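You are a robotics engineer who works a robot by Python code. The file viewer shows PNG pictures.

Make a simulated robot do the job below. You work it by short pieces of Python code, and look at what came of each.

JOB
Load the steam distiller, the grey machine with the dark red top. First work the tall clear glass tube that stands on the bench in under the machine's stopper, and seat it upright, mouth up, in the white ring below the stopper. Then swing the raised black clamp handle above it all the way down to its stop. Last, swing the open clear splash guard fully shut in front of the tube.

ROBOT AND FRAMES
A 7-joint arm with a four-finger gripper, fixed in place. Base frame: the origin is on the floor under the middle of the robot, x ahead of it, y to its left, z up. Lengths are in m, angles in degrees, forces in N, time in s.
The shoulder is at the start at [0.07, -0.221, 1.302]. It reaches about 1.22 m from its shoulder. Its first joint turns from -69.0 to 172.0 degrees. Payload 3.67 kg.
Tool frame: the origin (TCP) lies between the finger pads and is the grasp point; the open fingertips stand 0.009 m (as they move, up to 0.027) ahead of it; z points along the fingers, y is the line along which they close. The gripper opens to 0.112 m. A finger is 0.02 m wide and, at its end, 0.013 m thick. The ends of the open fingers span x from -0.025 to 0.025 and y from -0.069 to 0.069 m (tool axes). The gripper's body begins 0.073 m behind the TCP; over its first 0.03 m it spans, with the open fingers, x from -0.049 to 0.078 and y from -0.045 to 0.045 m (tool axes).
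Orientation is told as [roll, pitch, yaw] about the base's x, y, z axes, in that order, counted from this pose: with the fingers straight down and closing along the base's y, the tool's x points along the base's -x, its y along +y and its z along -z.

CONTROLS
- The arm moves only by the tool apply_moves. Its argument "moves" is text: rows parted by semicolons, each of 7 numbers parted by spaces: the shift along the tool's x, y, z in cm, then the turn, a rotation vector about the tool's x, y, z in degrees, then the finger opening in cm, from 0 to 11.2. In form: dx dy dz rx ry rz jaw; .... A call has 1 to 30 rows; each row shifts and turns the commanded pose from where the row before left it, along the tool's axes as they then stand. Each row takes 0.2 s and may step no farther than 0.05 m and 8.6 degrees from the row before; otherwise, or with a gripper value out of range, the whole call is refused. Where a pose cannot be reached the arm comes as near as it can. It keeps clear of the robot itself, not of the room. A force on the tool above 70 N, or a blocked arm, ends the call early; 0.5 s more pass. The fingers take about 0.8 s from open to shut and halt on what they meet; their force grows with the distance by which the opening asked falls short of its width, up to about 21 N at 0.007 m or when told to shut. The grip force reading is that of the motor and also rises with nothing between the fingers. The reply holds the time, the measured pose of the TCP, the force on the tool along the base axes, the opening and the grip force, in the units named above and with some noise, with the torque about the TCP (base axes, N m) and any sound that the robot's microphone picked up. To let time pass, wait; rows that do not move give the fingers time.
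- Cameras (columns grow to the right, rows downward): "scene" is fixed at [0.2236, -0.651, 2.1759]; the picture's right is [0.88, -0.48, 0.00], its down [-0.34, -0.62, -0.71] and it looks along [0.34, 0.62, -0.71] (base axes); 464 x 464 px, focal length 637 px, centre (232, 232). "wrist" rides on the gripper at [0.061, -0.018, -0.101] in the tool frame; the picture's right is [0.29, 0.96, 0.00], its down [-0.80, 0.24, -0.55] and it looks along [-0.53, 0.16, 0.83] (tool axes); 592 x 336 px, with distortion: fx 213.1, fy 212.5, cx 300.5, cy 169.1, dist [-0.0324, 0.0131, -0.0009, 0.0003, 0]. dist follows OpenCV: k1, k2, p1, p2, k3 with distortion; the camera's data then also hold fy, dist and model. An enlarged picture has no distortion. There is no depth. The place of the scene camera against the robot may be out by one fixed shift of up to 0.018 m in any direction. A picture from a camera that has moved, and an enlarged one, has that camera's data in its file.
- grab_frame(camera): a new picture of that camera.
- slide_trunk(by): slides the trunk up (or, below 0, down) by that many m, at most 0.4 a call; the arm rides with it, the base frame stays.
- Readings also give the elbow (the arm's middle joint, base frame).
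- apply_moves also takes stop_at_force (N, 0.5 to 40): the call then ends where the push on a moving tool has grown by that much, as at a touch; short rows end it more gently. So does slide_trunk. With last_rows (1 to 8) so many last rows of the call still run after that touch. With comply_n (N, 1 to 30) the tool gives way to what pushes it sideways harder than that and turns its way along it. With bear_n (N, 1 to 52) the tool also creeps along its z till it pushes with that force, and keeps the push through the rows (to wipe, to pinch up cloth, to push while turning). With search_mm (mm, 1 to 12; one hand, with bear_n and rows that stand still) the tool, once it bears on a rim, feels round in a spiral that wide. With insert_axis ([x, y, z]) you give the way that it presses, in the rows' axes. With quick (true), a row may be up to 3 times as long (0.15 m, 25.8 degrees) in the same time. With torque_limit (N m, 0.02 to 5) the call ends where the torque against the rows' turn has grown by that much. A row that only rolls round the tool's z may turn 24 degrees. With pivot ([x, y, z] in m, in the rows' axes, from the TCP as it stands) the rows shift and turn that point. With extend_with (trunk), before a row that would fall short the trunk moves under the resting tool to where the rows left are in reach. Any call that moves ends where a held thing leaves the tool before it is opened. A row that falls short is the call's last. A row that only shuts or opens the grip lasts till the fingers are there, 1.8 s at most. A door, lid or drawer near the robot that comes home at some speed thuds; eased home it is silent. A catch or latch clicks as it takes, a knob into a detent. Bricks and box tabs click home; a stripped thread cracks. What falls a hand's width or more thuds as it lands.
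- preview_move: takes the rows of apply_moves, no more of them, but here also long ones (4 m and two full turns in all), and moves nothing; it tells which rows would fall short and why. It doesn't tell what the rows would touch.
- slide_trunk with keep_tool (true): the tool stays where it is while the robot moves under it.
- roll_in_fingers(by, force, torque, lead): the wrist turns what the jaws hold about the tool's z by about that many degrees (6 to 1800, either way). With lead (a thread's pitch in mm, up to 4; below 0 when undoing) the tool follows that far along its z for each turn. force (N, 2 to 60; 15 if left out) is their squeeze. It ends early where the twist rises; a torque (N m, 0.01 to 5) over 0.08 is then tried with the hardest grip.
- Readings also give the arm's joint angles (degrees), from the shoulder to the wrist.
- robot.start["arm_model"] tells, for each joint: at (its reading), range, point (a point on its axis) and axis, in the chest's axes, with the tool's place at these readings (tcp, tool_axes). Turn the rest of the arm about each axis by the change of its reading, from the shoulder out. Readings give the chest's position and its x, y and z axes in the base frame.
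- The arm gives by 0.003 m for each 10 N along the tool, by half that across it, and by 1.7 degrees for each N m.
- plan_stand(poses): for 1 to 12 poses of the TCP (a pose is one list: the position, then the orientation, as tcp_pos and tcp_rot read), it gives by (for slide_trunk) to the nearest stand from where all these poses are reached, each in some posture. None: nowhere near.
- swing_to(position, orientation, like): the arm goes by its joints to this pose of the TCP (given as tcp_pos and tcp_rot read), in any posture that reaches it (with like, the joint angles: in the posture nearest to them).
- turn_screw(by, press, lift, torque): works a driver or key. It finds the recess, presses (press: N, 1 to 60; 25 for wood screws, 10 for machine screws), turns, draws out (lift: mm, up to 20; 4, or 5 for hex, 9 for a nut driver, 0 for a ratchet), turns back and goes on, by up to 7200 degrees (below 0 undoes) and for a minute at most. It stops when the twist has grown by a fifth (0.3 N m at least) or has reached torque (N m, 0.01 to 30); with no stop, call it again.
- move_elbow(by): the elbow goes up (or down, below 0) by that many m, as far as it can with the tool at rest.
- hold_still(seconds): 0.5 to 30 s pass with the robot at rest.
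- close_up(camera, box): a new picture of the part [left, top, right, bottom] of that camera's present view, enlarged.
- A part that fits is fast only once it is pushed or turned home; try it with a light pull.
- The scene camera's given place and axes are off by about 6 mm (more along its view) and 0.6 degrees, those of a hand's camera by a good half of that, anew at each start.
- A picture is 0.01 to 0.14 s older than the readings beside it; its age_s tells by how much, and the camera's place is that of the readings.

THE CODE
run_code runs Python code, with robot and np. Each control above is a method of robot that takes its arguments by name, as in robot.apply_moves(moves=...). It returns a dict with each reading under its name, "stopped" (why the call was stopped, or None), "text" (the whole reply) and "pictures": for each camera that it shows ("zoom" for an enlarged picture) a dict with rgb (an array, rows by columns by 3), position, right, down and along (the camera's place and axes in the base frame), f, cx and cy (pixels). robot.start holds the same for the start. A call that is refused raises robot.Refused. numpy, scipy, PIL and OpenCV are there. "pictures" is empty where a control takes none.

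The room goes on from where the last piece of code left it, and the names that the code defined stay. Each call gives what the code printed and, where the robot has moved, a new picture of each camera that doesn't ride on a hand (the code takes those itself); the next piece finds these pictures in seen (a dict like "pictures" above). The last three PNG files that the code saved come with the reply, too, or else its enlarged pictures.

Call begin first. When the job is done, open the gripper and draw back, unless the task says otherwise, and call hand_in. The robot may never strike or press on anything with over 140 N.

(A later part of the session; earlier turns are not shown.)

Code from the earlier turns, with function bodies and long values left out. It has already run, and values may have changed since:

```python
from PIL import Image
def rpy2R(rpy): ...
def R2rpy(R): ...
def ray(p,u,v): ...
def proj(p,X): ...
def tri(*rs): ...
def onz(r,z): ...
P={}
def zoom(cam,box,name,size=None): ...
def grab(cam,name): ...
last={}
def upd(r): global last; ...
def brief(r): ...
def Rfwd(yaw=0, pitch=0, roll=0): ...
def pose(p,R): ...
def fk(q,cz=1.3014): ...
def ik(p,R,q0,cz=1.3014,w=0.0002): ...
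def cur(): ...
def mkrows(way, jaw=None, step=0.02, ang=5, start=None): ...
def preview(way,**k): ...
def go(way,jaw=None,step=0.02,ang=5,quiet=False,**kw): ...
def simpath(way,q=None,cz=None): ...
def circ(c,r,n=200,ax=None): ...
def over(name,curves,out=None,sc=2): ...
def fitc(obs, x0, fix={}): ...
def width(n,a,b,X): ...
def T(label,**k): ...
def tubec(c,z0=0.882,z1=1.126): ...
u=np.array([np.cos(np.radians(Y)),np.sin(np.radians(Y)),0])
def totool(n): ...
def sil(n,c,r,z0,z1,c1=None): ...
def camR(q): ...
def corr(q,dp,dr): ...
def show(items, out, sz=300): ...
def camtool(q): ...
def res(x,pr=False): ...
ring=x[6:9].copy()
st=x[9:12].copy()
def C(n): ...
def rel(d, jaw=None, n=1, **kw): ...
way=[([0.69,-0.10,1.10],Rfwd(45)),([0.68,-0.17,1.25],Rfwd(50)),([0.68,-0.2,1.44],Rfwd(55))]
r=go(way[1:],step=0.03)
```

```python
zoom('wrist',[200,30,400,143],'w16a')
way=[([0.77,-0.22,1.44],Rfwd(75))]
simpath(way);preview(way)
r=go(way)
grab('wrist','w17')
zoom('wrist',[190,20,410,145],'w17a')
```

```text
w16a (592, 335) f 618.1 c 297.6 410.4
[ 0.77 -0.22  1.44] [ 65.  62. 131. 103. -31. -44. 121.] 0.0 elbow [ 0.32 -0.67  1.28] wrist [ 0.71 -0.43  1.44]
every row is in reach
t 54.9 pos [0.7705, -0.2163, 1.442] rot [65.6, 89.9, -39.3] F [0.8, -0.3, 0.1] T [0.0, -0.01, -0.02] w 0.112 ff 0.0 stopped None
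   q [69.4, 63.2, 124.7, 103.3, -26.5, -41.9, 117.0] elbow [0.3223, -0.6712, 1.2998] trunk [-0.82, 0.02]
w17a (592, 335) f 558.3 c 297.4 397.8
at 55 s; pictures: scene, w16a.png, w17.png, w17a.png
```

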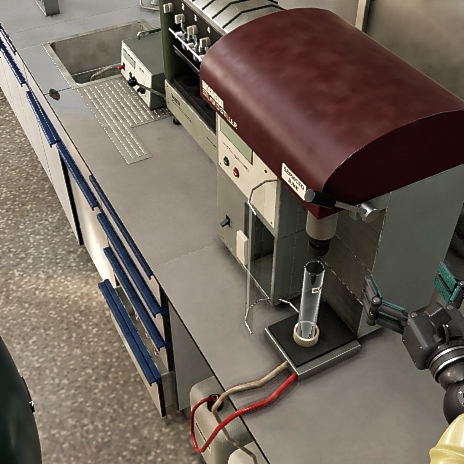

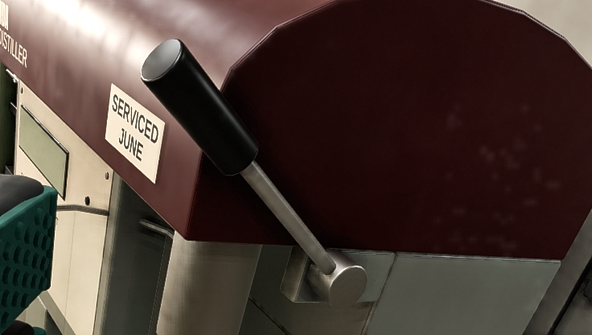

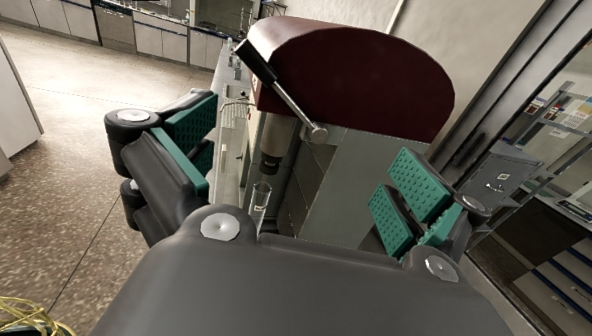

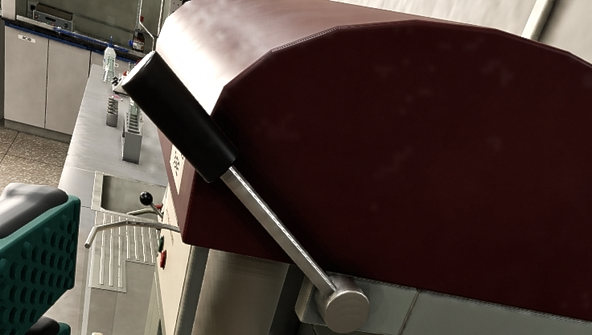

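```python
SC0=np.array([0.2236,-0.651,2.1759])
offs=[]
for n,X,uv in (('s2z',ring,(180,96)),('s1z',st,(162,330))):
    q=dict(P[n]);q['position']=SC0;o,d=ray(q,*uv);v=X-o;offs.append(v-d*(v@d));print(offs[-1])
SOFF=np.mean(offs,0)
def CC(n):
    if n[0]=='w': return C(n)
    q=dict(P[n]);q['position']=SC0+SOFF;return q
def T(label,**k):
    X,e=tri(*[ray(CC(n),*uv) for n,uv in k.items()]);print(label,X,e);return X
hubf=T('hub face',w16a=(348,286),w17a=(346,311),w5a=(371,45),s1z=(389,193))
kend=T('knob end',w16a=(161,60),w17a=(138,72),s1z=(124,108))
kin=T('knob inner end',w16a=(240,158),w17a=(219,166),s1z=(220,136))
rodhub=T('rod at hub',w16a=(328,268),w17a=(327,290),s1z=(360,176),w5a=(348,13))
T('red corner',w16a=(186,240),w17a=(183,243),s1z=(161,211),w4a=(400,79))
d=kend-rodhub;print(d/np.linalg.norm(d),np.degrees(np.arctan2(d[2],-d[0])),np.linalg.norm((kend-hubf)[[0,2]]),np.linalg.norm((kin-hubf)[[0,2]]))
print('knob dia',width('w17a',(122,88),(155,52),kend),width('w16a',(181,130),(217,92),(kend+kin)/2))
T('stopper now',w16=(262,160),w17=(269,168))
```

```text
[0.0124 0.0138 0.0138]
[0.011  0.0136 0.0169]
hub face [ 0.8831 -0.0056  1.3628] [0.0009, 0.0026, 0.0015, 0.0018]
knob end [0.7375 0.0071 1.4653] [0.0007, 0.0034, 0.0034]
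knob inner end [0.785  0.0026 1.4319] [0.002, 0.004, 0.0043]
rod at hub [0.87   0.0034 1.3714] [0.001, 0.0034, 0.0031, 0.001]
red corner [0.7732 0.0161 1.3801] [0.0012, 0.0014, 0.005, 0.0035]
[-0.8156  0.0229  0.5782] 35.335978786290966 0.1780854985426437 0.11999863034370258
knob dia 0.022896871461230355 0.023769419292955136
stopper now [0.8299 0.0709 1.235 ] [0.0026, 0.0026]
at 55 s; pictures: none, as the robot has not moved
```

```python
def ony(r,y):
    o,d=r;return o+d*(y-o[1])/d[1]
for n,pts in (('w17a',[(183,243),(200,165),(220,92),(240,72),(275,48),(330,28),(420,288)]),('w16a',[(186,240),(203,150),(222,91),(229,70),(274,28),(397,253)])):
    for uv in pts: print(n,uv,ony(ray(C(n),*uv),0.016))
T('seam top',w16a=(397,253),w17a=(419,289),w5a=(408,41))
HUB=np.array([0.883,0.004,1.363])
def hpose(a,r,y):
    a_=np.radians(a);ex=np.array([-np.cos(a_),0,np.sin(a_)]);ez=np.array([0,1.,0])
    R=np.stack([ex,np.cross(ez,ex),ez],1);p=HUB+ex*r;p[1]=y
    return p,R
way=[hpose(35.2,0.162,-0.10),hpose(35.2,0.162,-0.013)]+[hpose(a,0.162,-0.013) for a in (15,-5,-25,-45,-65,-85)]
simpath(way);preview(way)
```

```text
w17a (183, 243) [0.7718 0.016  1.3799]
w17a (200, 165) [0.7732 0.016  1.4262]
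w17a (220, 92) [0.7764 0.016  1.4645]
w17a (240, 72) [0.7845 0.016  1.4761]
w17a (275, 48) [0.7995 0.016  1.4914]
w17a (330, 28) [0.8251 0.016  1.5076]
w17a (420, 288) [0.9407 0.016  1.3795]
w16a (186, 240) [0.7726 0.016  1.3791]
w16a (203, 150) [0.772  0.016  1.4277]
w16a (222, 91) [0.776  0.016  1.4565]
w16a (229, 70) [0.7775 0.016  1.4662]
w16a (274, 28) [0.7971 0.016  1.4886]
w16a (397, 253) [0.9433 0.016  1.3772]
seam top [0.9431 0.0174 1.3768] [0.0012, 0.0019, 0.0012]
[ 0.751 -0.1    1.456] [ 66.  48. 134. 101. -36. -52.  71.] 0.0 elbow [ 0.41 -0.59  1.24] wrist [ 0.75 -0.32  1.46]
[ 0.751 -0.013  1.456] [ 69.  42. 129. 102. -41. -46.  74.] 0.0 elbow [ 0.45 -0.55  1.25] wrist [ 0.75 -0.23  1.46]
[ 0.727 -0.013  1.405] [ 61.  43. 134. 106. -46. -45.  54.] 0.0 elbow [ 0.43 -0.55  1.2 ] wrist [ 0.73 -0.23  1.4 ]
[ 0.722 -0.013  1.349] [ 53.  41. 138. 107. -50. -47.  32.] 0.0 elbow [ 0.41 -0.54  1.15] wrist [ 0.72 -0.23  1.35]
[ 0.736 -0.013  1.295] [ 47.  38. 141. 104. -53. -51.   9.] 0.0 elbow [ 0.4  -0.52  1.1 ] wrist [ 0.74 -0.23  1.29]
[ 0.768 -0.013  1.248] [ 44.  33. 144.  98. -55. -56. -15.] 0.0 elbow [ 0.4  -0.49  1.07] wrist [ 0.77 -0.23  1.25]
[ 0.815 -0.013  1.216] [ 45.  29. 145.  90. -56. -60. -40.] 0.0 elbow [ 0.42 -0.46  1.06] wrist [ 0.81 -0.23  1.22]
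[ 0.869 -0.013  1.202] [ 48.  25. 145.  79. -55. -65. -64.] 0.0 elbow [ 0.44 -0.42  1.07] wrist [ 0.87 -0.23  1.2 ]
every row is in reach
at 55 s; pictures: scene
```

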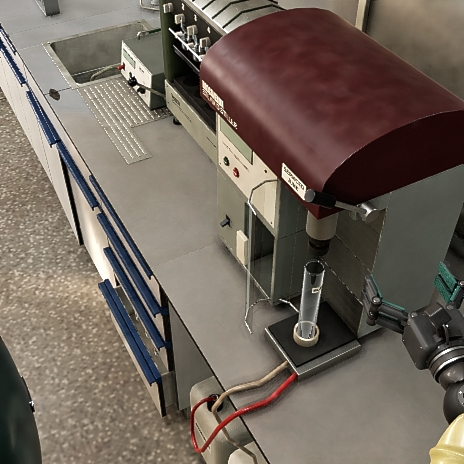

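```python
JAW=4.5
r=go([hpose(35.2,0.160,-0.13),hpose(35.2,0.160,-0.07)],ang=6)
grab('wrist','w18')
zoom('wrist',[200,40,420,165],'w18a')
zoom('scene',[285,165,405,285],'s11z')
```

```text
t 58.5 pos [0.7485, -0.0708, 1.4548] rot [90.2, 35.2, 0.2] F [-0.1, -0.4, -0.4] T [-0.01, 0.0, 0.01] w 0.0448 ff 0.1 stopped None
   q [75.0, 50.4, 119.8, 101.7, -26.0, -45.7, 62.8] elbow [0.4178, -0.6039, 1.2992] trunk [-0.82, 0.02]
w18a (592, 335) f 560.5 c 270.6 345.2
s11z (464, 464) f 2464.7 c -204.9 259.1
at 59 s; pictures: scene, w18.png, w18a.png, s11z.png
```

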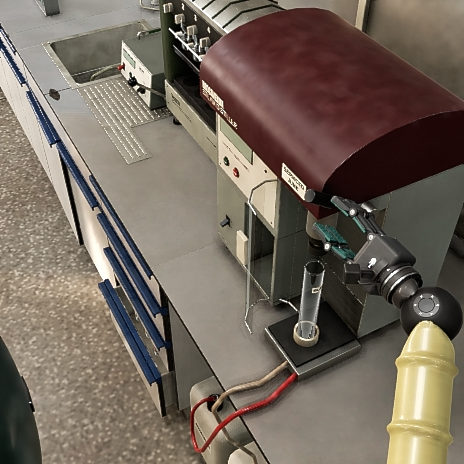

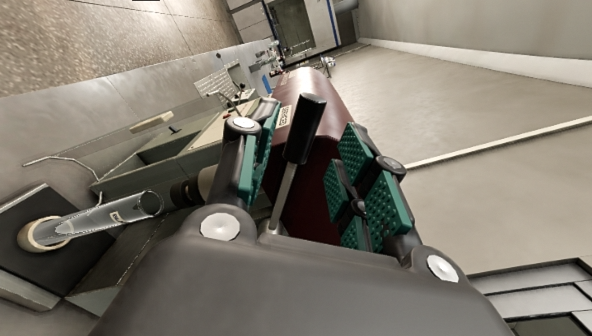

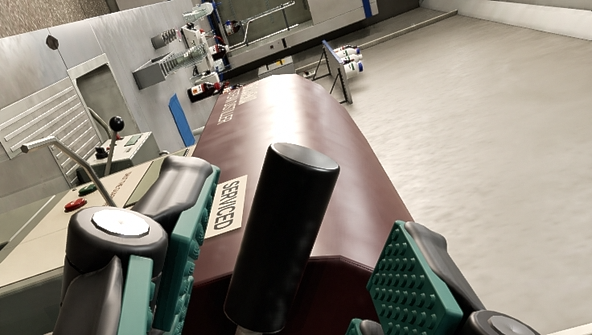

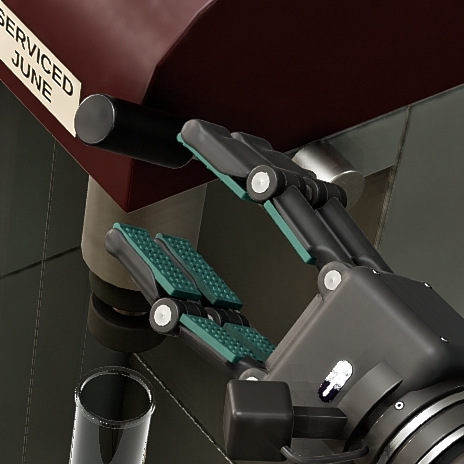

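```python
kend=T('knob end',w16a=(161,60),w17a=(138,72),w18a=(305,157))
kin=T('knob inner end',w16a=(240,158),w17a=(219,166),w18a=(255,318))
tp,Rt=camtool(P['w18']);p,R=cur();print(tp,p)
pm=(tp+p)/2
for X in (kend,kin,HUB): print(Rt.T@(X-pm))
print('dia',width('w18a',(268,147),(340,168),kend))
def cyl(a,b,r): return [circ(a,r,ax=b-a),circ(b,r,ax=b-a)]
Pb=dict(P)
for n in ('w16a','w17a','w18a'): P[n+'c']=C(n)
ims=[over(n+'c',cyl(kend,kin,0.012)+[circ([HUB[0],-0.0056,HUB[2]],0.014,ax=[0,1,0])],sc=1) for n in ('w16a','w17a','w18a')]
Image.fromarray(np.vstack(ims)).save('o1.png')
```

```text
knob end [ 0.7339 -0.0023  1.466 ] [0.0005, 0.0011, 0.0013]
knob inner end [ 0.7789 -0.0088  1.4339] [0.0011, 0.0002, 0.0012]
[ 0.7503 -0.0707  1.4538] [ 0.7485 -0.0708  1.4548]
[0.0192 0.0008 0.0685]
[-0.0361  0.0004  0.0618]
[-0.162   0.0026  0.0743]
dia 0.022149803481967406
at 59 s; pictures: o1.png
```

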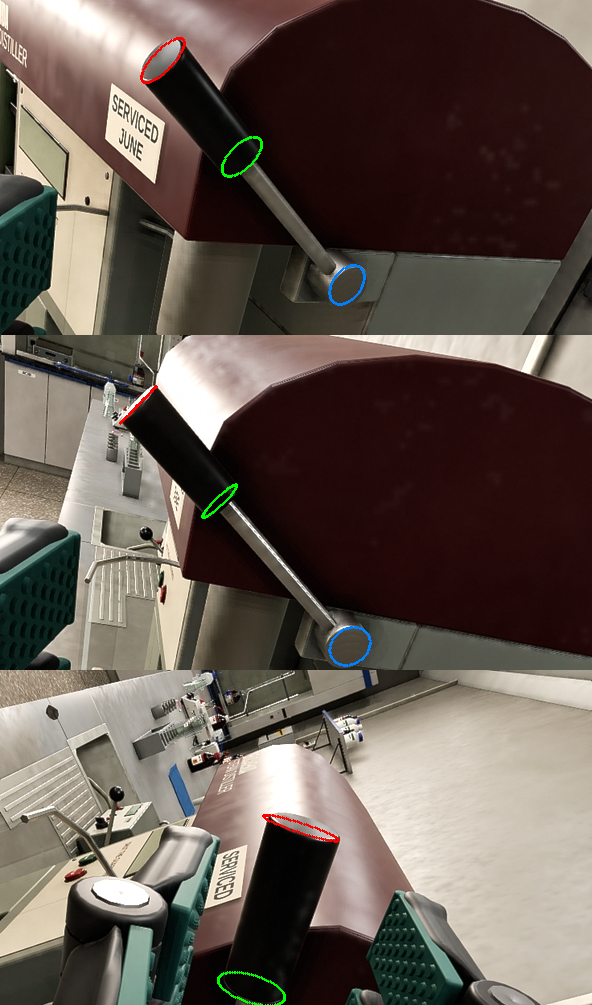

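```python
hubf=T('hub face',w16a=(348,286),w17a=(346,311),w5a=(371,45))
T('rod at hub',w16a=(328,268),w17a=(327,290),w5a=(348,13))
T('red corner',w16a=(186,240),w17a=(183,243),w4a=(400,79))
T('red shoulder',w16a=(222,91),w17a=(220,92))
r=upd(robot.apply_moves(moves=';'.join(['0 0.008 0.53 0 0 0 4.0']*10),stop_at_force=3));brief(r);JAW=4.0
grab('wrist','w19');print(camtool(P['w19'])[0])
zoom('scene',[285,165,375,255],'s11z')
```

```text
hub face [ 0.8803 -0.0086  1.3632] [0.0009, 0.0016, 0.0014]
rod at hub [0.8665 0.0001 1.3716] [0.0008, 0.0017, 0.0014]
red corner [0.7716 0.0142 1.3793] [0.0005, 0.0011, 0.0017]
red shoulder [0.776  0.0158 1.4605] [0.004, 0.004]
t 61.4 pos [0.7515, -0.0172, 1.4538] rot [90.2, 35.2, 0.2] F [-0.3, 0.0, 0.0] T [0.0, -0.02, 0.04] w 0.0397 ff 0.0 stopped None
   q [76.4, 46.4, 117.9, 102.1, -28.8, -41.6, 65.0] elbow [0.4455, -0.5786, 1.2965] trunk [-0.82, 0.02]
[ 0.7504 -0.0177  1.4541]
s11z (464, 464) f 3286.2 c -273.2 345.4
at 61 s; pictures: scene, w19.png, s11z.png
```

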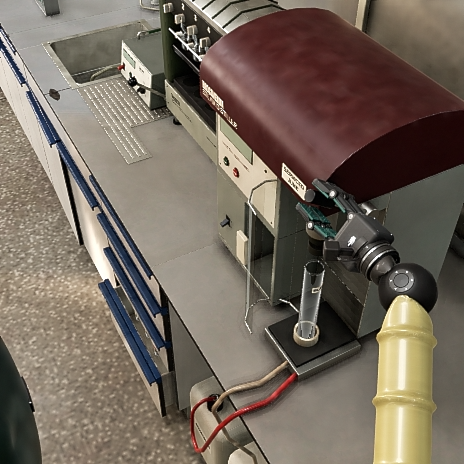

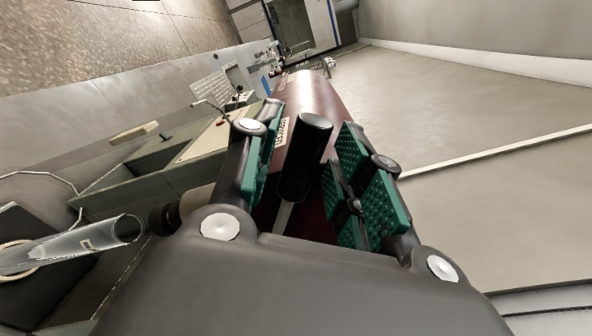

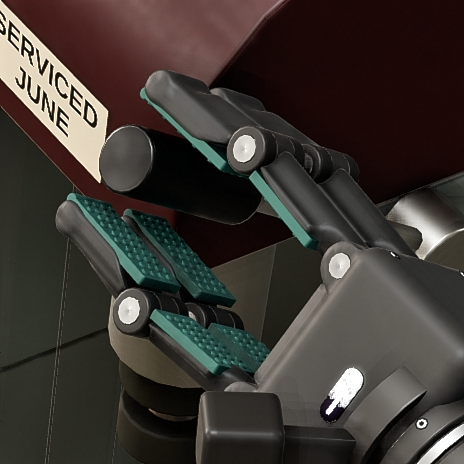

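```python
r=upd(robot.apply_moves(moves='0 0 0 0 0 0 3; 0 0 0 0 0 0 2.4; 0 0 0 0 0 0 1.4;0 0 0 0 0 0 1.4;0 0 0 0 0 0 1.4'));brief(r);JAW=1.4
def hstate():
    p,R=cur();F=R.T@np.array(last['ft_force']);a=np.degrees(np.arctan2(R[2,0],-R[0,0]))
    print('   angle %.1f'%a,'F tool',F.round(1),'T tool',(R.T@np.array(last['ft_torque'])).round(2))
hstate()
def swing(deg,step=2.0,piv=(-0.1587,0,0),**kw):
    n=int(np.ceil(abs(deg)/step))
    r=upd(robot.apply_moves(moves=';'.join(['0 0 0 0 0 %.3f %.2f'%(-deg/n,JAW)]*n),pivot=list(piv),**kw));brief(r);hstate();return r
r=swing(6,stop_at_force=15)
if not r['stopped']: r=swing(9,stop_at_force=15)
grab('wrist','w20')
zoom('scene',[270,165,390,285],'s11z')
```

```text
t 63.2 pos [0.7513, -0.0174, 1.4535] rot [90.3, 34.9, 0.2] F [-1.4, 1.1, 0.4] T [0.01, -0.06, -0.17] w 0.0237 ff 20.0 stopped None
   q [76.3, 46.4, 118.0, 102.0, -28.7, -41.7, 64.6] elbow [0.4455, -0.5786, 1.2965] trunk [-0.82, 0.02]
   angle 34.9 F tool [ 1.4 -0.5  1.1] T tool [-0.11 -0.13 -0.06]
t 64.4 pos [0.7422, -0.0179, 1.4407] rot [90.4, 28.6, 0.3] F [1.6, -1.6, 1.4] T [0.11, -0.14, 0.25] w 0.0237 ff 19.7 stopped None
   q [74.2, 46.9, 119.2, 103.7, -29.9, -41.1, 58.5] elbow [0.4375, -0.579, 1.2857] trunk [-0.82, 0.02]
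   angle 28.6 F tool [-0.7  2.  -1.6] T tool [ 0.02  0.27 -0.14]
t 65.8 pos [0.7313, -0.0175, 1.4172] rot [90.5, 19.8, 0.2] F [0.6, -0.7, 0.5] T [0.11, -0.27, 0.2] w 0.0237 ff 19.7 stopped None
   q [70.3, 47.1, 121.5, 105.6, -32.4, -40.8, 49.9] elbow [0.4322, -0.5821, 1.26] trunk [-0.82, 0.02]
   angle 19.8 F tool [-0.4  0.7 -0.7] T tool [-0.03  0.23 -0.27]
s11z (464, 464) f 2464.7 c -146.9 259.1
at 66 s; pictures: scene, w20.png, s11z.png
```

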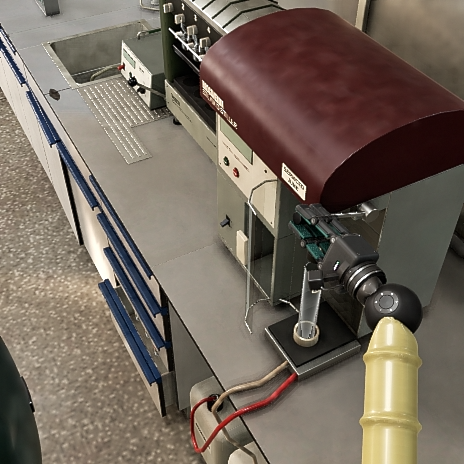

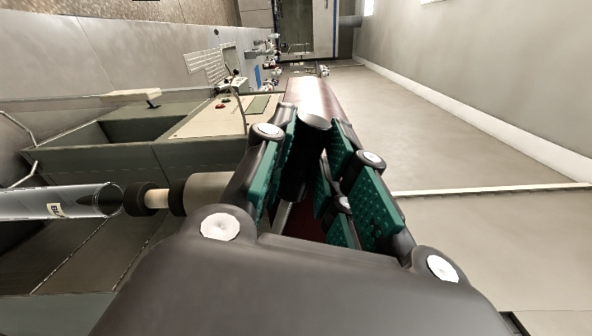

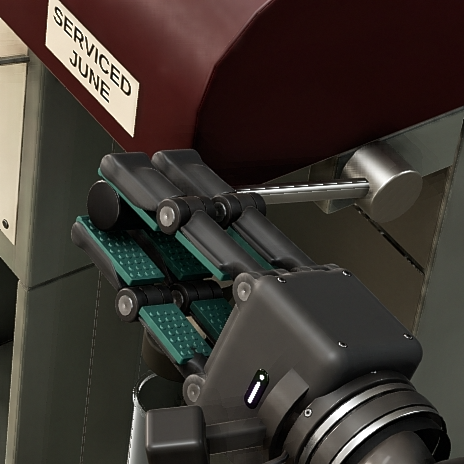

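```python
for i in range(3):
    r=swing(12,stop_at_force=8)
    if r['stopped']: break
grab('wrist','w21')
zoom('scene',[260,185,390,315],'s11z')
```

```text
t 67.5 pos [0.7242, -0.0167, 1.387] rot [90.3, 7.9, 0.2] F [0.0, 0.1, 0.3] T [0.19, -0.16, -0.12] w 0.0237 ff 19.1 stopped None
   q [65.0, 46.8, 124.7, 107.0, -35.9, -41.2, 38.2] elbow [0.42, -0.5808, 1.2322] trunk [-0.82, 0.02]
   angle 7.9 F tool [0.  0.3 0.1] T tool [-0.2  -0.09 -0.16]
t 69.3 pos [0.7221, -0.0165, 1.3642] rot [90.4, -0.3, 0.1] F [0.4, -3.5, 1.4] T [0.23, 0.41, 0.21] w 0.0243 ff 20.1 stopped stopped in row 6: the force on the tool changed by as much as was asked; the commanded pose now lies on the row's line, as far along as the tool got
   q [61.9, 46.3, 126.4, 107.2, -37.5, -41.7, 29.5] elbow [0.4182, -0.5786, 1.211] trunk [-0.821, 0.019]
   angle -0.3 F tool [-0.4  1.4 -3.5] T tool [-0.23  0.21  0.41]
s11z (464, 464) f 2275.1 c -99.9 167.8
at 69 s; pictures: scene, w21.png, s11z.png
```

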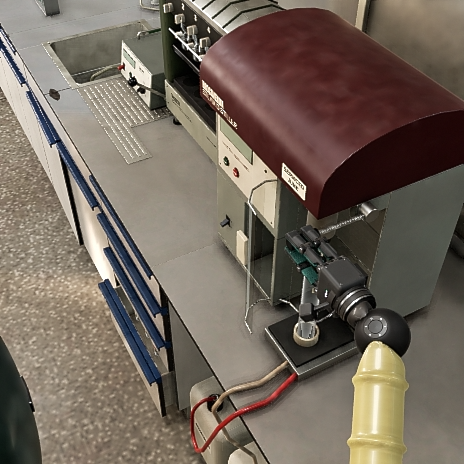

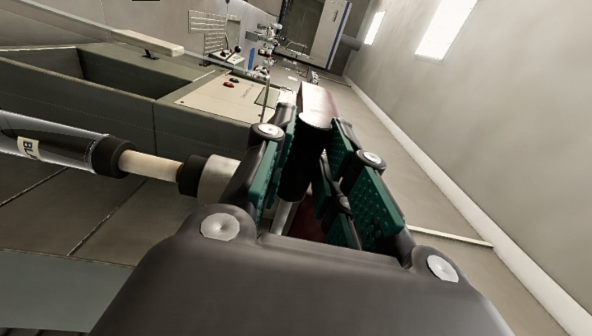

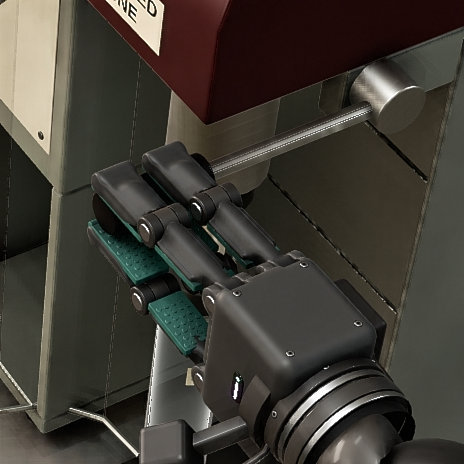

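```python
zoom('wrist',[50,105,210,196],'w21a')
for i in range(4):
    r=swing(0.6,step=0.3,stop_at_force=8)
    r=upd(robot.hold_still(seconds=0.5));hstate()
    F=cur()[1].T@np.array(r['ft_force'])
    if np.linalg.norm(F)>13: break
zoom('wrist',[50,105,210,196],'w22a')
zoom('scene',[260,185,390,315],'s12z')
```

```text
w21a (592, 335) f 765.4 c 918.9 234.5
t 70.0 pos [0.722, -0.0165, 1.3641] rot [90.6, -0.7, -0.2] F [2.9, -0.6, 5.4] T [0.02, 0.96, -0.1] w 0.0243 ff 20.5 stopped None
   q [61.7, 46.3, 126.6, 107.4, -37.5, -41.4, 29.1] elbow [0.4177, -0.5748, 1.2121] trunk [-0.821, 0.019]
   angle -0.7 F tool [-3.   5.4 -0.5] T tool [-0.02 -0.11  0.96]
   angle -0.8 F tool [-2.   5.6 -2.3] T tool [ 0.1  -0.43  0.89]
t 71.0 pos [0.722, -0.0164, 1.3639] rot [90.7, -1.2, -0.1] F [5.1, 1.4, 10.2] T [0.08, 1.13, -0.31] w 0.0245 ff 20.4 stopped None
   q [61.5, 46.2, 126.7, 107.3, -37.5, -41.4, 28.5] elbow [0.4141, -0.5751, 1.2125] trunk [-0.821, 0.019]
   angle -1.2 F tool [-5.3 10.1  1.5] T tool [-0.07 -0.33  1.13]
   angle -1.3 F tool [-5.2 10.3 -0.9] T tool [-0.44  0.37  0.92]
t 72.1 pos [0.722, -0.0164, 1.3639] rot [90.9, -1.7, -0.3] F [4.5, -1.9, 16.5] T [0.44, 1.06, 0.26] w 0.0248 ff 21.3 stopped None
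   q [61.3, 46.2, 126.8, 107.4, -37.5, -41.2, 28.0] elbow [0.4145, -0.5774, 1.2116] trunk [-0.821, 0.019]
   angle -1.7 F tool [-5.  16.4 -1.6] T tool [-0.44  0.23  1.07]
   angle -1.7 F tool [-4.7 16.1 -3.8] T tool [-0.4   0.25  0.97]
w22a (592, 335) f 765.4 c 918.9 234.5
s12z (464, 464) f 2275.1 c -99.9 167.8
at 73 s; pictures: scene, w21a.png, w22a.png, s12z.png
```

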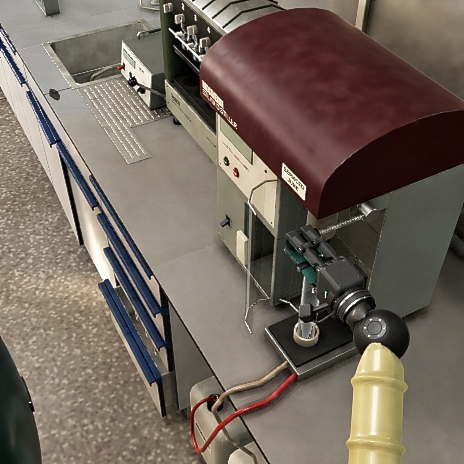

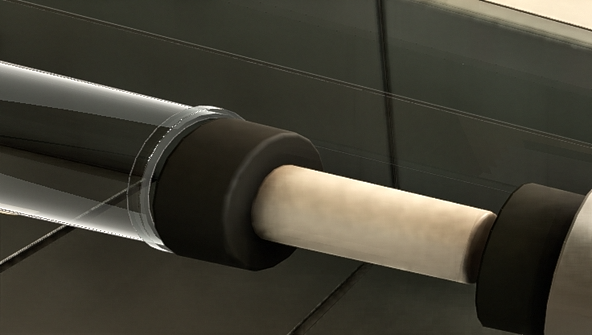

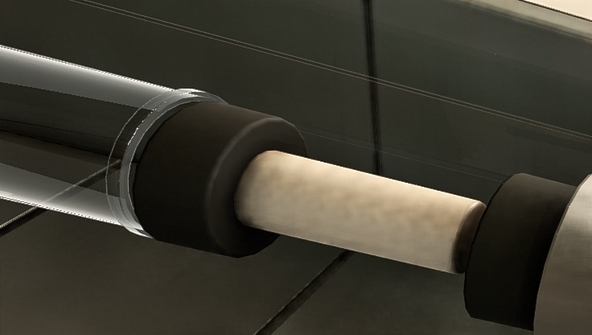

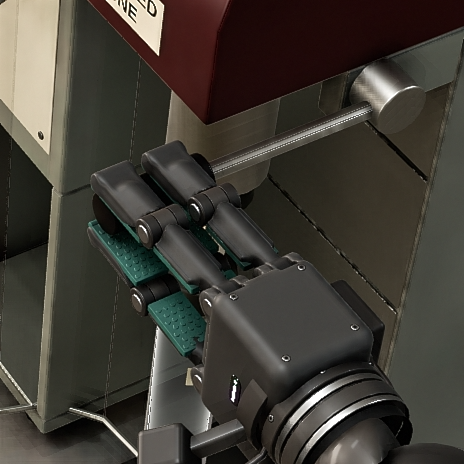

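```python
r=swing(-0.7,step=0.35)
r=upd(robot.apply_moves(moves='0 0 0 0 0 0 2.4; 0 0 0 0 0 0 3.2; 0 0 0 0 0 0 4.5;0 0 0 0 0 0 4.5'));brief(r);JAW=4.5
r=rel([0,-0.04,0],n=5,stop_at_force=5)
r=rel([0,-0.08,0],n=4)
grab('wrist','w23')
zoom('scene',[260,185,390,315],'s13z')
```

```text
t 73.1 pos [0.722, -0.0164, 1.3639] rot [90.9, -1.7, -0.3] F [2.4, -0.7, 15.0] T [0.16, 0.98, -0.32] w 0.0252 ff 21.1 stopped None
   q [61.3, 46.2, 126.9, 107.4, -37.5, -41.2, 27.8] elbow [0.4172, -0.5765, 1.2072] trunk [-0.821, 0.019]
   angle -1.7 F tool [-2.8 14.9 -0.5] T tool [-0.15 -0.34  0.98]
t 75.3 pos [0.7223, -0.0172, 1.3642] rot [91.0, -0.4, -0.2] F [-0.1, -0.6, 0.0] T [0.0, 0.01, -0.01] w 0.0448 ff 0.0 stopped None
   q [61.7, 46.4, 126.3, 107.5, -37.0, -41.0, 28.9] elbow [0.4137, -0.5776, 1.2099] trunk [-0.82, 0.02]
t 77.4 pos [0.7228, -0.0571, 1.3622] rot [90.1, -2.6, -0.3] F [-0.1, -0.4, -0.6] T [0.01, 0.04, 0.03] w 0.0448 ff 0.0 stopped None
   q [62.0, 50.3, 126.1, 107.1, -33.0, -43.7, 23.7] elbow [0.3991, -0.6031, 1.2227] trunk [-0.82, 0.02]
t 78.7 pos [0.7209, -0.1393, 1.3624] rot [90.2, -2.7, -0.3] F [0.3, -0.6, 0.5] T [0.05, -0.01, -0.03] w 0.0448 ff 0.1 stopped None
   q [63.3, 57.9, 123.6, 105.4, -22.8, -49.1, 15.4] elbow [0.3526, -0.6455, 1.2575] trunk [-0.82, 0.02]
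s13z (464, 464) f 2275.1 c -99.9 167.8
at 79 s; pictures: scene, w23.png, s13z.png
```

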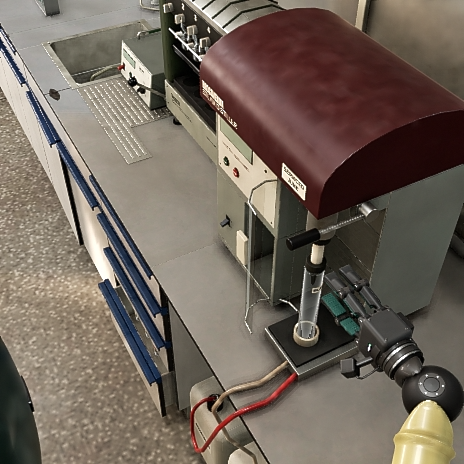

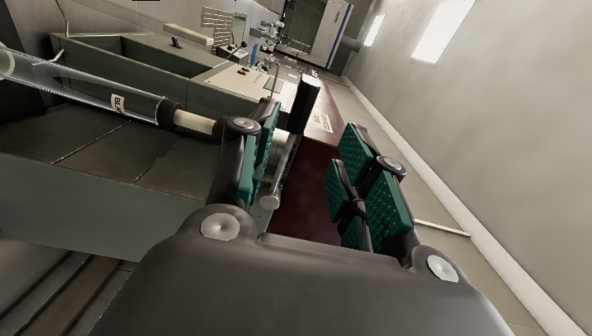

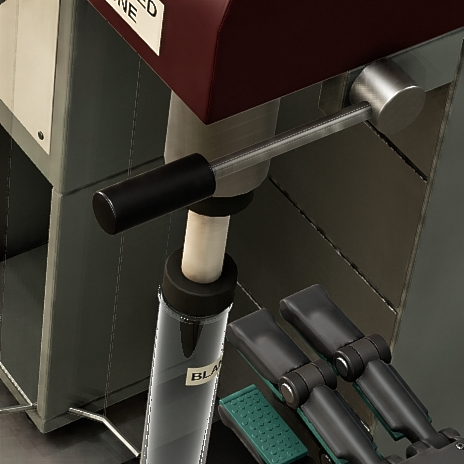

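```python
JAW=11.2
p,R=cur()
way=[(np.array([0.68,-0.18,1.30]),Rfwd(70,0,-45)),([0.64,-0.15,1.22],Rfwd(48,0,0)),([0.60,0.0,1.17],Rfwd(25,0,0)),([0.58,0.12,1.17],Rfwd(15,0,0))]
print(R,Rfwd(90,0,-90))
simpath(way);preview(way)
```

```text
[[-0.9989 -0.0471  0.0051]
 [ 0.0052 -0.0032  1.    ]
 [-0.0471  0.9989  0.0035]] [[-1.  0.  0.]
 [ 0. -0.  1.]
 [ 0.  1.  0.]]
[ 0.68 -0.18  1.3 ] [ 62.  72. 113. 120. -11. -24.  47.] 0.0 elbow [ 0.24 -0.71  1.3 ] wrist [ 0.6  -0.39  1.3 ]
[ 0.64 -0.15  1.22] [ 32.  69. 133. 134.  -3.   9.  71.] 0.0 elbow [ 0.2  -0.7   1.21] wrist [ 0.49 -0.31  1.22]
[0.6  0.   1.17] [ 25.  39. 125. 140. -25.  55.  60.] 0.0 elbow [ 0.27 -0.52  1.  ] wrist [ 0.4  -0.09  1.17]
[0.58 0.12 1.17] [ 24.  17. 117. 134. -40.  72.  53.] 0.0 elbow [ 0.29 -0.34  0.92] wrist [0.37 0.06 1.17]
every row is in reach
at 79 s; pictures: scene
```

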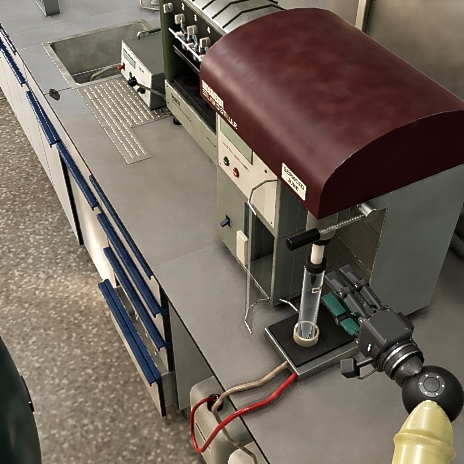

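```python
r=go(way[:2],ang=6,step=0.03)
r=go(way[2:3],ang=6,step=0.03)
grab('wrist','w24')
r=go(way[3:],ang=6,step=0.03)
grab('wrist','w25')
```

```text
t 82.7 pos [0.6409, -0.1498, 1.2197] rot [47.5, 90.0, -84.2] F [-0.2, -0.4, -0.1] T [0.02, 0.01, -0.03] w 0.1122 ff 0.0 stopped None
   q [27.5, 67.2, 138.5, 134.0, 13.6, 9.5, 53.3] elbow [0.198, -0.6889, 1.1873] trunk [-0.82, 0.02]
t 84.4 pos [0.6012, 0.0014, 1.1697] rot [-129.1, 89.8, 75.8] F [-0.3, -0.3, 0.4] T [0.02, 0.04, -0.01] w 0.1122 ff 0.0 stopped None
   q [28.4, 40.2, 121.4, 140.4, -26.2, 56.8, 64.2] elbow [0.2825, -0.5337, 1.0137] trunk [-0.82, 0.02]
t 86.0 pos [0.5817, 0.1209, 1.1705] rot [107.4, 89.5, -57.5] F [-0.5, -0.6, 0.0] T [-0.01, 0.0, 0.01] w 0.1122 ff 0.1 stopped None
   q [28.3, 18.5, 114.0, 134.1, -39.8, 74.7, 55.7] elbow [0.3221, -0.3546, 0.9385] trunk [-0.82, 0.02]
at 86 s; pictures: scene, w24.png, w25.png
```

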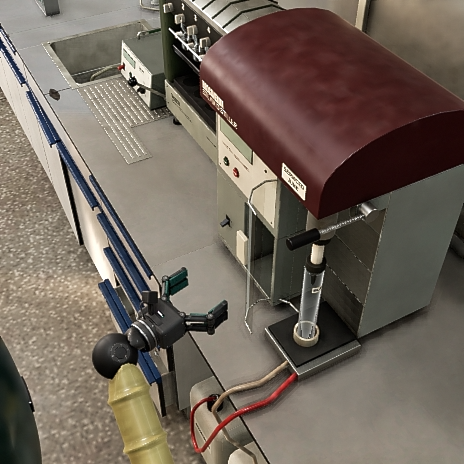

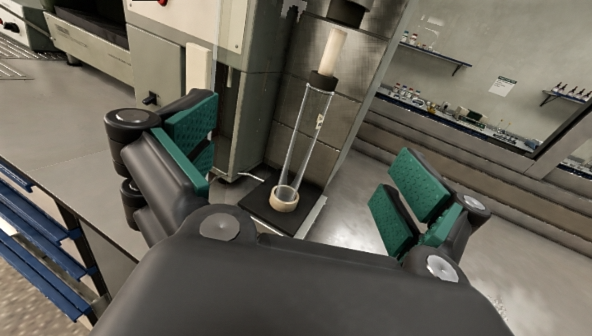

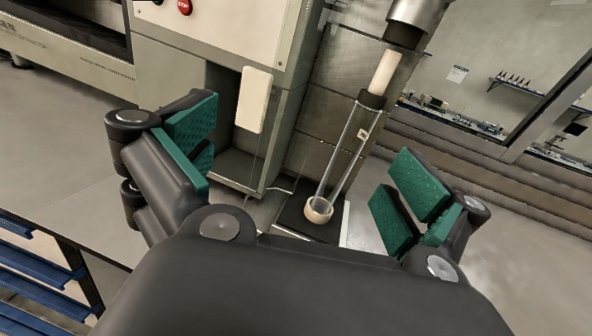

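```python
zoom('wrist',[180,50,340,141],'w25a')
zoom('wrist',[190,130,370,232],'w25b')
r=upd(robot.move_elbow(by=0.17));brief(r)
way=[([0.60,0.25,1.17],Rfwd(3,0,0))]
simpath(way);preview(way)
r=go(way)
grab('wrist','w26')
```

```text
w25a (592, 335) f 767.2 c 444.5 436.1
w25b (592, 335) f 690.1 c 363.6 127.8
t 88.0 pos [0.5818, 0.1204, 1.1705] rot [131.2, 89.8, -33.7] F [0.8, 0.6, 1.2] T [-0.02, 0.04, 0.0] w 0.1122 ff 0.1 stopped None
   q [54.5, 24.1, 91.0, 134.1, -33.5, 90.8, 77.8] elbow [0.4696, -0.3966, 1.0845] trunk [-0.82, 0.02]
[0.6  0.25 1.17] [ 54.   4.  92. 116. -37. 104.  74.] 0.0 elbow [ 0.49 -0.22  1.06] wrist [0.38 0.24 1.17]
every row is in reach
t 89.9 pos [0.5984, 0.2504, 1.1683] rot [157.6, 89.6, -19.6] F [-0.6, -0.1, 0.4] T [-0.03, 0.01, 0.03] w 0.1122 ff 0.2 stopped None
   q [53.8, 3.6, 91.7, 116.3, -37.6, 104.4, 74.8] elbow [0.4896, -0.2189, 1.0648] trunk [-0.82, 0.02]
at 90 s; pictures: scene, w25a.png, w25b.png, w26.png
```

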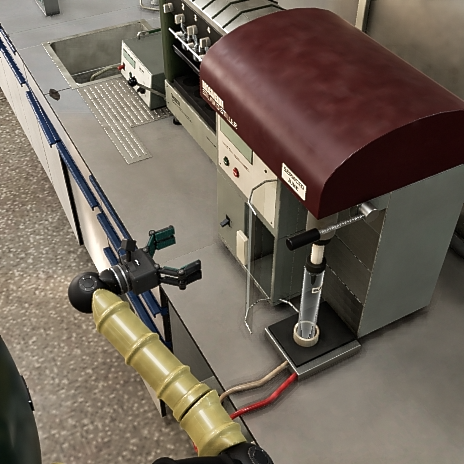

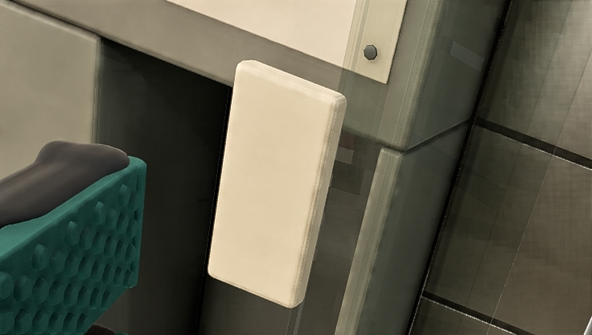

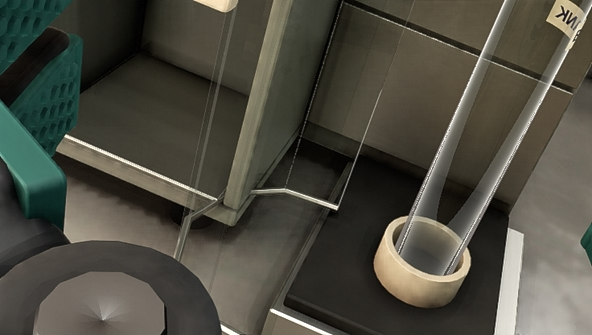

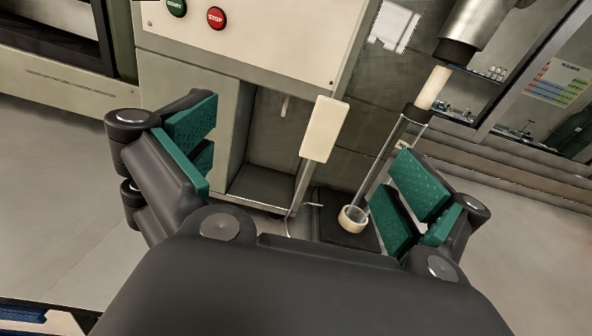

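```python
zoom('wrist',[250,80,410,171],'w26a')
zoom('wrist',[240,165,390,250],'w26b')
zoom('scene',[225,170,315,260],'s14z')
zoom('scene',[225,255,315,345],'s15z')
```

```text
w26a (592, 335) f 773.4 c 187.3 327.3
w26b (592, 335) f 827.8 c 238.9 16.0
s14z (464, 464) f 3286.2 c 36.1 319.6
s15z (464, 464) f 3286.2 c 36.1 -118.6
at 90 s; pictures: w26b.png, s14z.png, s15z.png
```

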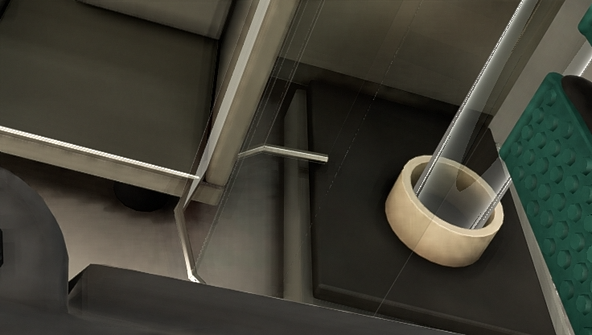

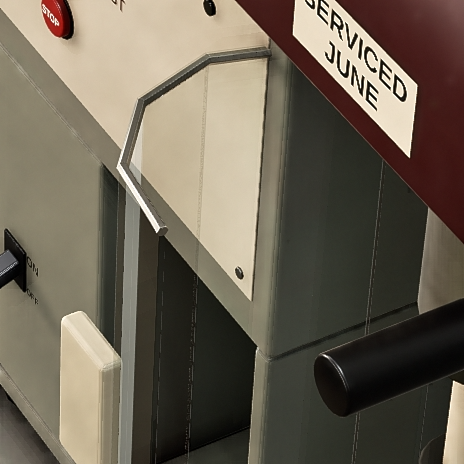

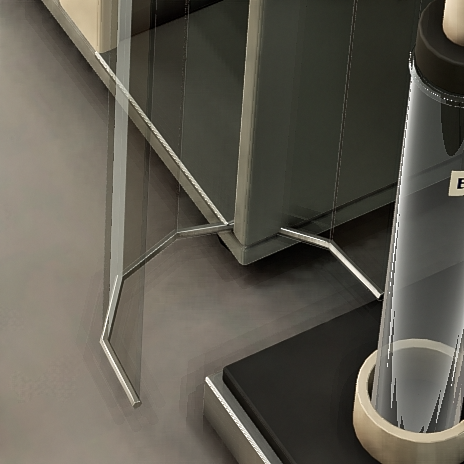

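View /workdir/runs/start0/w26a.png

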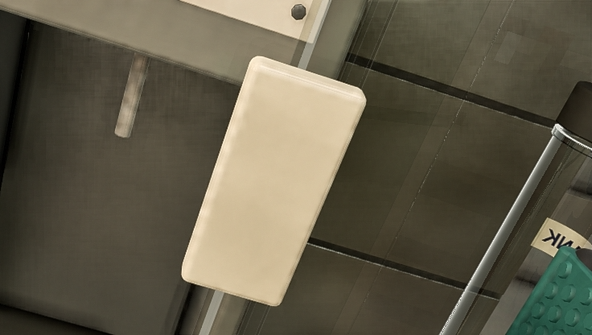

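```python
tl=T('tab front top left',w25a=(238,68),w26a=(251,63))
tr=T('tab front top right',w25a=(337,102),w26a=(364,100))
bl=T('tab front bot left',w25a=(209,273),w26a=(183,278))
br=T('tab front bot right',w25a=(296,308),w26a=(278,307))
g1=T('g1',w25b=(336,206),w26b=(327,159),w6b=(216,96),w3b=(115,110),w5b=(104,208))
g2=T('g2',w25b=(287,191),w26b=(265,149),w6b=(163,60),w3b=(66,98),w5b=(81,181))
for uv in [(137,404),(104,342),(120,280),(178,234),(230,226),(282,230),(331,245),(381,296)]:
    print('scene',uv,onz(ray(CC('s15z'),*uv),g1[2]))
for uv in [(163,232),(122,167),(139,102),(209,58),(268,50)]:
    print('scene top',uv,onz(ray(CC('s14z'),*uv),1.32))
for uv in [(78,321),(77,273),(106,233),(145,210),(172,206)]:
    print('w14',uv,onz(ray(C('w14'),*uv),g1[2]))
for uv in [(127,144),(121,129),(137,117),(165,114),(182,114)]:
    print('w11',uv,onz(ray(C('w11'),*uv),g1[2]))
for uv in [(60,320),(78,311),(119,360),(100,370)]:
    print('tab top',uv,onz(ray(CC('s14z'),*uv),tl[2]+0.002))
```

```text
tab front top left [0.7359 0.2423 1.1738] [0.0002, 0.0002]
tab front top right [0.7343 0.2053 1.1746] [0.0005, 0.0005]
tab front bot left [0.7334 0.2413 1.0975] [0.0008, 0.0008]
tab front bot right [0.7347 0.2047 1.0963] [0.0012, 0.0012]
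g1 [0.8546 0.1411 0.9255] [0.0007, 0.0022, 0.0012, 0.0009, 0.0019]
g2 [0.8491 0.1786 0.9264] [0.0016, 0.0026, 0.0006, 0.0006, 0.003]
scene (137, 404) [0.7177 0.1412 0.9255]
scene (104, 342) [0.722  0.18   0.9255]
scene (120, 280) [0.7472 0.2086 0.9255]
scene (178, 234) [0.7863 0.2195 0.9255]
scene (230, 226) [0.8113 0.2115 0.9255]
scene (282, 230) [0.8324 0.197  0.9255]
scene (331, 245) [0.8485 0.1775 0.9255]
scene (381, 296) [0.8528 0.1394 0.9255]
scene top (163, 232) [0.7193 0.1411 1.32  ]
scene top (122, 167) [0.7239 0.1808 1.32  ]
scene top (139, 102) [0.7491 0.2109 1.32  ]
scene top (209, 58) [0.7875 0.2206 1.32  ]
scene top (268, 50) [0.8112 0.2133 1.32  ]
w14 (78, 321) [0.7193 0.1418 0.9255]
w14 (77, 273) [0.7254 0.1812 0.9255]
w14 (106, 233) [0.7504 0.2118 0.9255]
w14 (145, 210) [0.787  0.2245 0.9255]
w14 (172, 206) [0.812  0.2167 0.9255]
w11 (127, 144) [0.7188 0.1433 0.9255]
w11 (121, 129) [0.7231 0.1815 0.9255]
w11 (137, 117) [0.7502 0.2127 0.9255]
w11 (165, 114) [0.789  0.2167 0.9255]
w11 (182, 114) [0.8134 0.2127 0.9255]
tab top (60, 320) [0.7319 0.2436 1.1758]
tab top (78, 311) [0.7415 0.2446 1.1758]
tab top (119, 360) [0.7423 0.2101 1.1758]
tab top (100, 370) [0.7322 0.2088 1.1758]
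at 90 s; pictures: none, as the robot has not moved
```

```python
H=np.array([0.8546,0.141])
def rot2(t):t=np.radians(t);return np.array([[np.cos(t),-np.sin(t)],[np.sin(t),np.cos(t)]])
def gpose(t,extra=0.0):
    c=H+rot2(t)@np.array([-0.110,0.102])
    return np.array([c[0]-0.012,c[1]+0.014+extra,1.136]),Rfwd(0)
pre=[(np.array([0.66,0.275,1.136]),Rfwd(0)),gpose(0,0.016)]
arc=[gpose(t) for t in range(0,96,15)]
simpath(pre+arc);preview(pre+arc)
JAW=0.0
r=go(pre[:1])
r=upd(robot.apply_moves(moves='0 0 0 0 0 0 0'));brief(r)
r=go(pre[1:],step=0.01,stop_at_force=4)
grab('wrist','w27')
zoom('scene',[190,190,330,330],'s16z')
```

```text
[0.66  0.275 1.136] [ 54.   2.  93. 106. -37. 100.  79.] 0.0 elbow [ 0.49 -0.2   1.07] wrist [0.44 0.27 1.14]
[0.733 0.273 1.136] [ 56.   2.  96.  99. -34.  93.  81.] 0.0 elbow [ 0.5  -0.21  1.08] wrist [0.51 0.27 1.14]
[0.733 0.257 1.136] [ 56.   4.  96. 101. -34.  93.  81.] 0.0 elbow [ 0.5  -0.22  1.08] wrist [0.51 0.26 1.14]
[0.71  0.225 1.136] [ 55.   7.  95. 107. -34.  95.  80.] 0.0 elbow [ 0.5  -0.25  1.08] wrist [0.49 0.23 1.14]
[0.696 0.188 1.136] [ 54.  11.  95. 112. -35.  95.  80.] 0.0 elbow [ 0.49 -0.29  1.07] wrist [0.47 0.19 1.14]
[0.693 0.149 1.136] [ 54.  16.  95. 116. -34.  95.  80.] 0.0 elbow [ 0.48 -0.33  1.07] wrist [0.47 0.15 1.14]
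[0.699 0.111 1.136] [ 54.  20.  96. 118. -34.  93.  81.] 0.0 elbow [ 0.48 -0.37  1.08] wrist [0.48 0.11 1.14]
[0.716 0.075 1.136] [ 54.  25.  97. 119. -33.  91.  82.] 0.0 elbow [ 0.47 -0.4   1.09] wrist [0.49 0.08 1.14]
[0.741 0.045 1.136] [ 55.  28.  98. 119. -31.  87.  84.] 0.0 elbow [ 0.46 -0.43  1.1 ] wrist [0.52 0.04 1.14]
every row is in reach
t 91.2 pos [0.6608, 0.2758, 1.133] rot [-12.1, 89.3, 167.9] F [0.5, 0.0, 0.1] T [0.01, -0.02, -0.01] w 0.0003 ff 17.1 stopped None
   q [53.7, 1.4, 93.0, 105.8, -36.2, 99.8, 79.2] elbow [0.4909, -0.1972, 1.0669] trunk [-0.82, 0.02]
t 91.5 pos [0.6608, 0.2759, 1.1329] rot [-9.3, 89.3, 170.8] F [-0.2, -0.2, -0.3] T [-0.01, -0.02, 0.02] w 0.0003 ff 17.4 stopped None
   q [53.7, 1.4, 93.0, 105.8, -36.2, 99.8, 79.2] elbow [0.4909, -0.1972, 1.0669] trunk [-0.82, 0.02]
t 94.8 pos [0.7327, 0.2718, 1.1379] rot [-173.6, 89.6, 6.4] F [0.1, -0.6, -0.5] T [-0.02, -0.05, 0.02] w 0.0003 ff 17.4 stopped None
   q [56.0, 2.4, 95.7, 99.7, -34.0, 92.8, 81.3] elbow [0.504, -0.2098, 1.0828] trunk [-0.82, 0.02]
s16z (464, 464) f 2112.6 c 139.2 139.2
at 95 s; pictures: scene, w27.png, s16z.png
```

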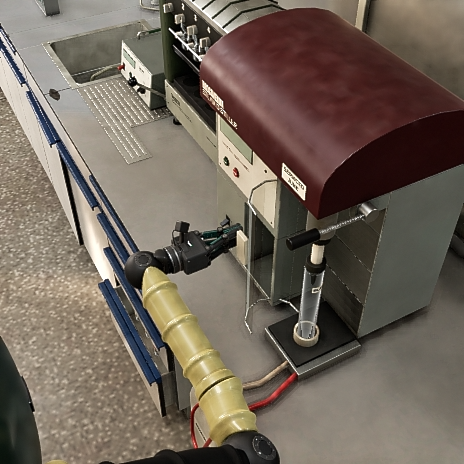

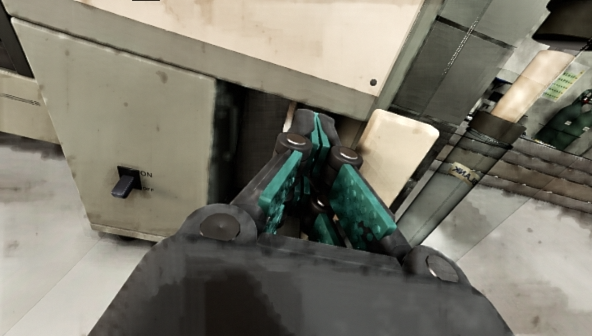

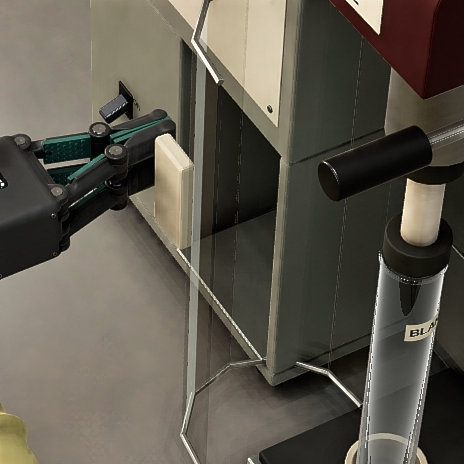

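```python
r=go([gpose(t) for t in (0,5,10,15,20,25)],step=0.005,stop_at_force=6)
grab('wrist','w28')
zoom('scene',[210,215,340,345],'s17z')
```

```text
t 98.7 pos [0.6996, 0.2009, 1.1364] rot [-173.0, 89.7, 7.1] F [-0.7, 0.0, 0.4] T [-0.05, 0.0, 0.01] w 0.0003 ff 17.6 stopped None
   q [54.5, 10.0, 95.1, 110.1, -35.0, 95.3, 80.2] elbow [0.4929, -0.2751, 1.0741] trunk [-0.82, 0.02]
s17z (464, 464) f 2275.1 c 78.5 60.7
at 99 s; pictures: scene, w28.png, s17z.png
```

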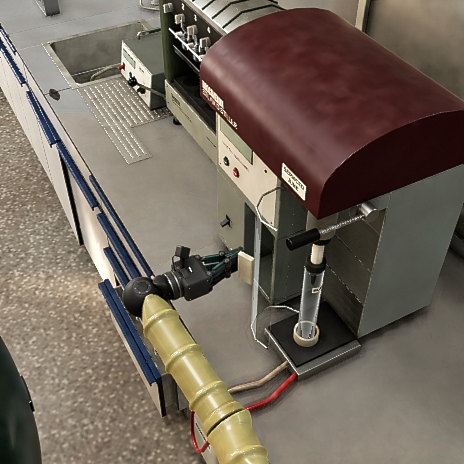

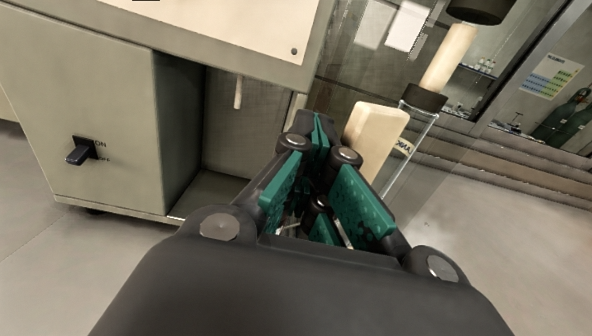

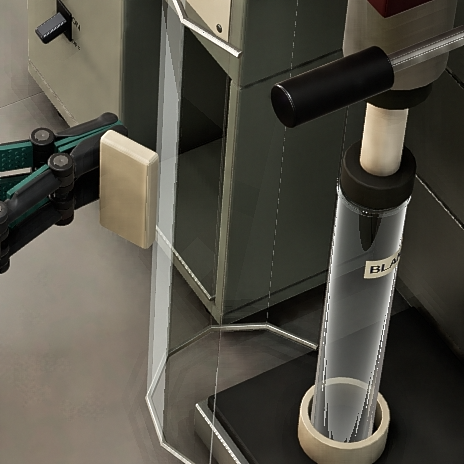

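```python
G0=np.array([onz(ray(CC('s15z'),*uv),0.9255)[:2] for uv in [(137,404),(104,342),(120,280),(178,234),(331,245),(381,296)]])
G1=np.array([onz(ray(CC('s17z'),*uv),0.9255)[:2] for uv in [(163,446),(149,401),(168,354),(268,326)]])
def rigid(A,B):
    a=A-A.mean(0);b=B-B.mean(0)
    t=np.degrees(np.arctan2((a[:,0]*b[:,1]-a[:,1]*b[:,0]).sum(),(a*b).sum()))
    h=np.linalg.solve(np.eye(2)-rot2(t),B.mean(0)-rot2(t)@A.mean(0))
    return t,h,np.abs(a@rot2(t).T-b).max()
print(rigid(G0[[1,2,3,4]],G1))
r=go([gpose(t) for t in range(30,61,5)],step=0.005,stop_at_force=6)
grab('wrist','w29')
zoom('scene',[225,235,355,365],'s18z')
```

```text
(np.float64(25.35152806605924), array([0.852 , 0.1393]), np.float64(0.001201907175530155))
t 103.4 pos [0.6986, 0.1102, 1.136] rot [22.2, 89.7, -157.6] F [-0.5, 0.0, -0.1] T [-0.01, 0.0, 0.0] w 0.0003 ff 17.9 stopped None
   q [54.1, 20.3, 96.0, 118.5, -33.3, 93.6, 80.6] elbow [0.475, -0.3682, 1.0814] trunk [-0.82, 0.02]
s18z (464, 464) f 2275.1 c 25.0 -10.7
at 103 s; pictures: scene, w29.png, s18z.png
```

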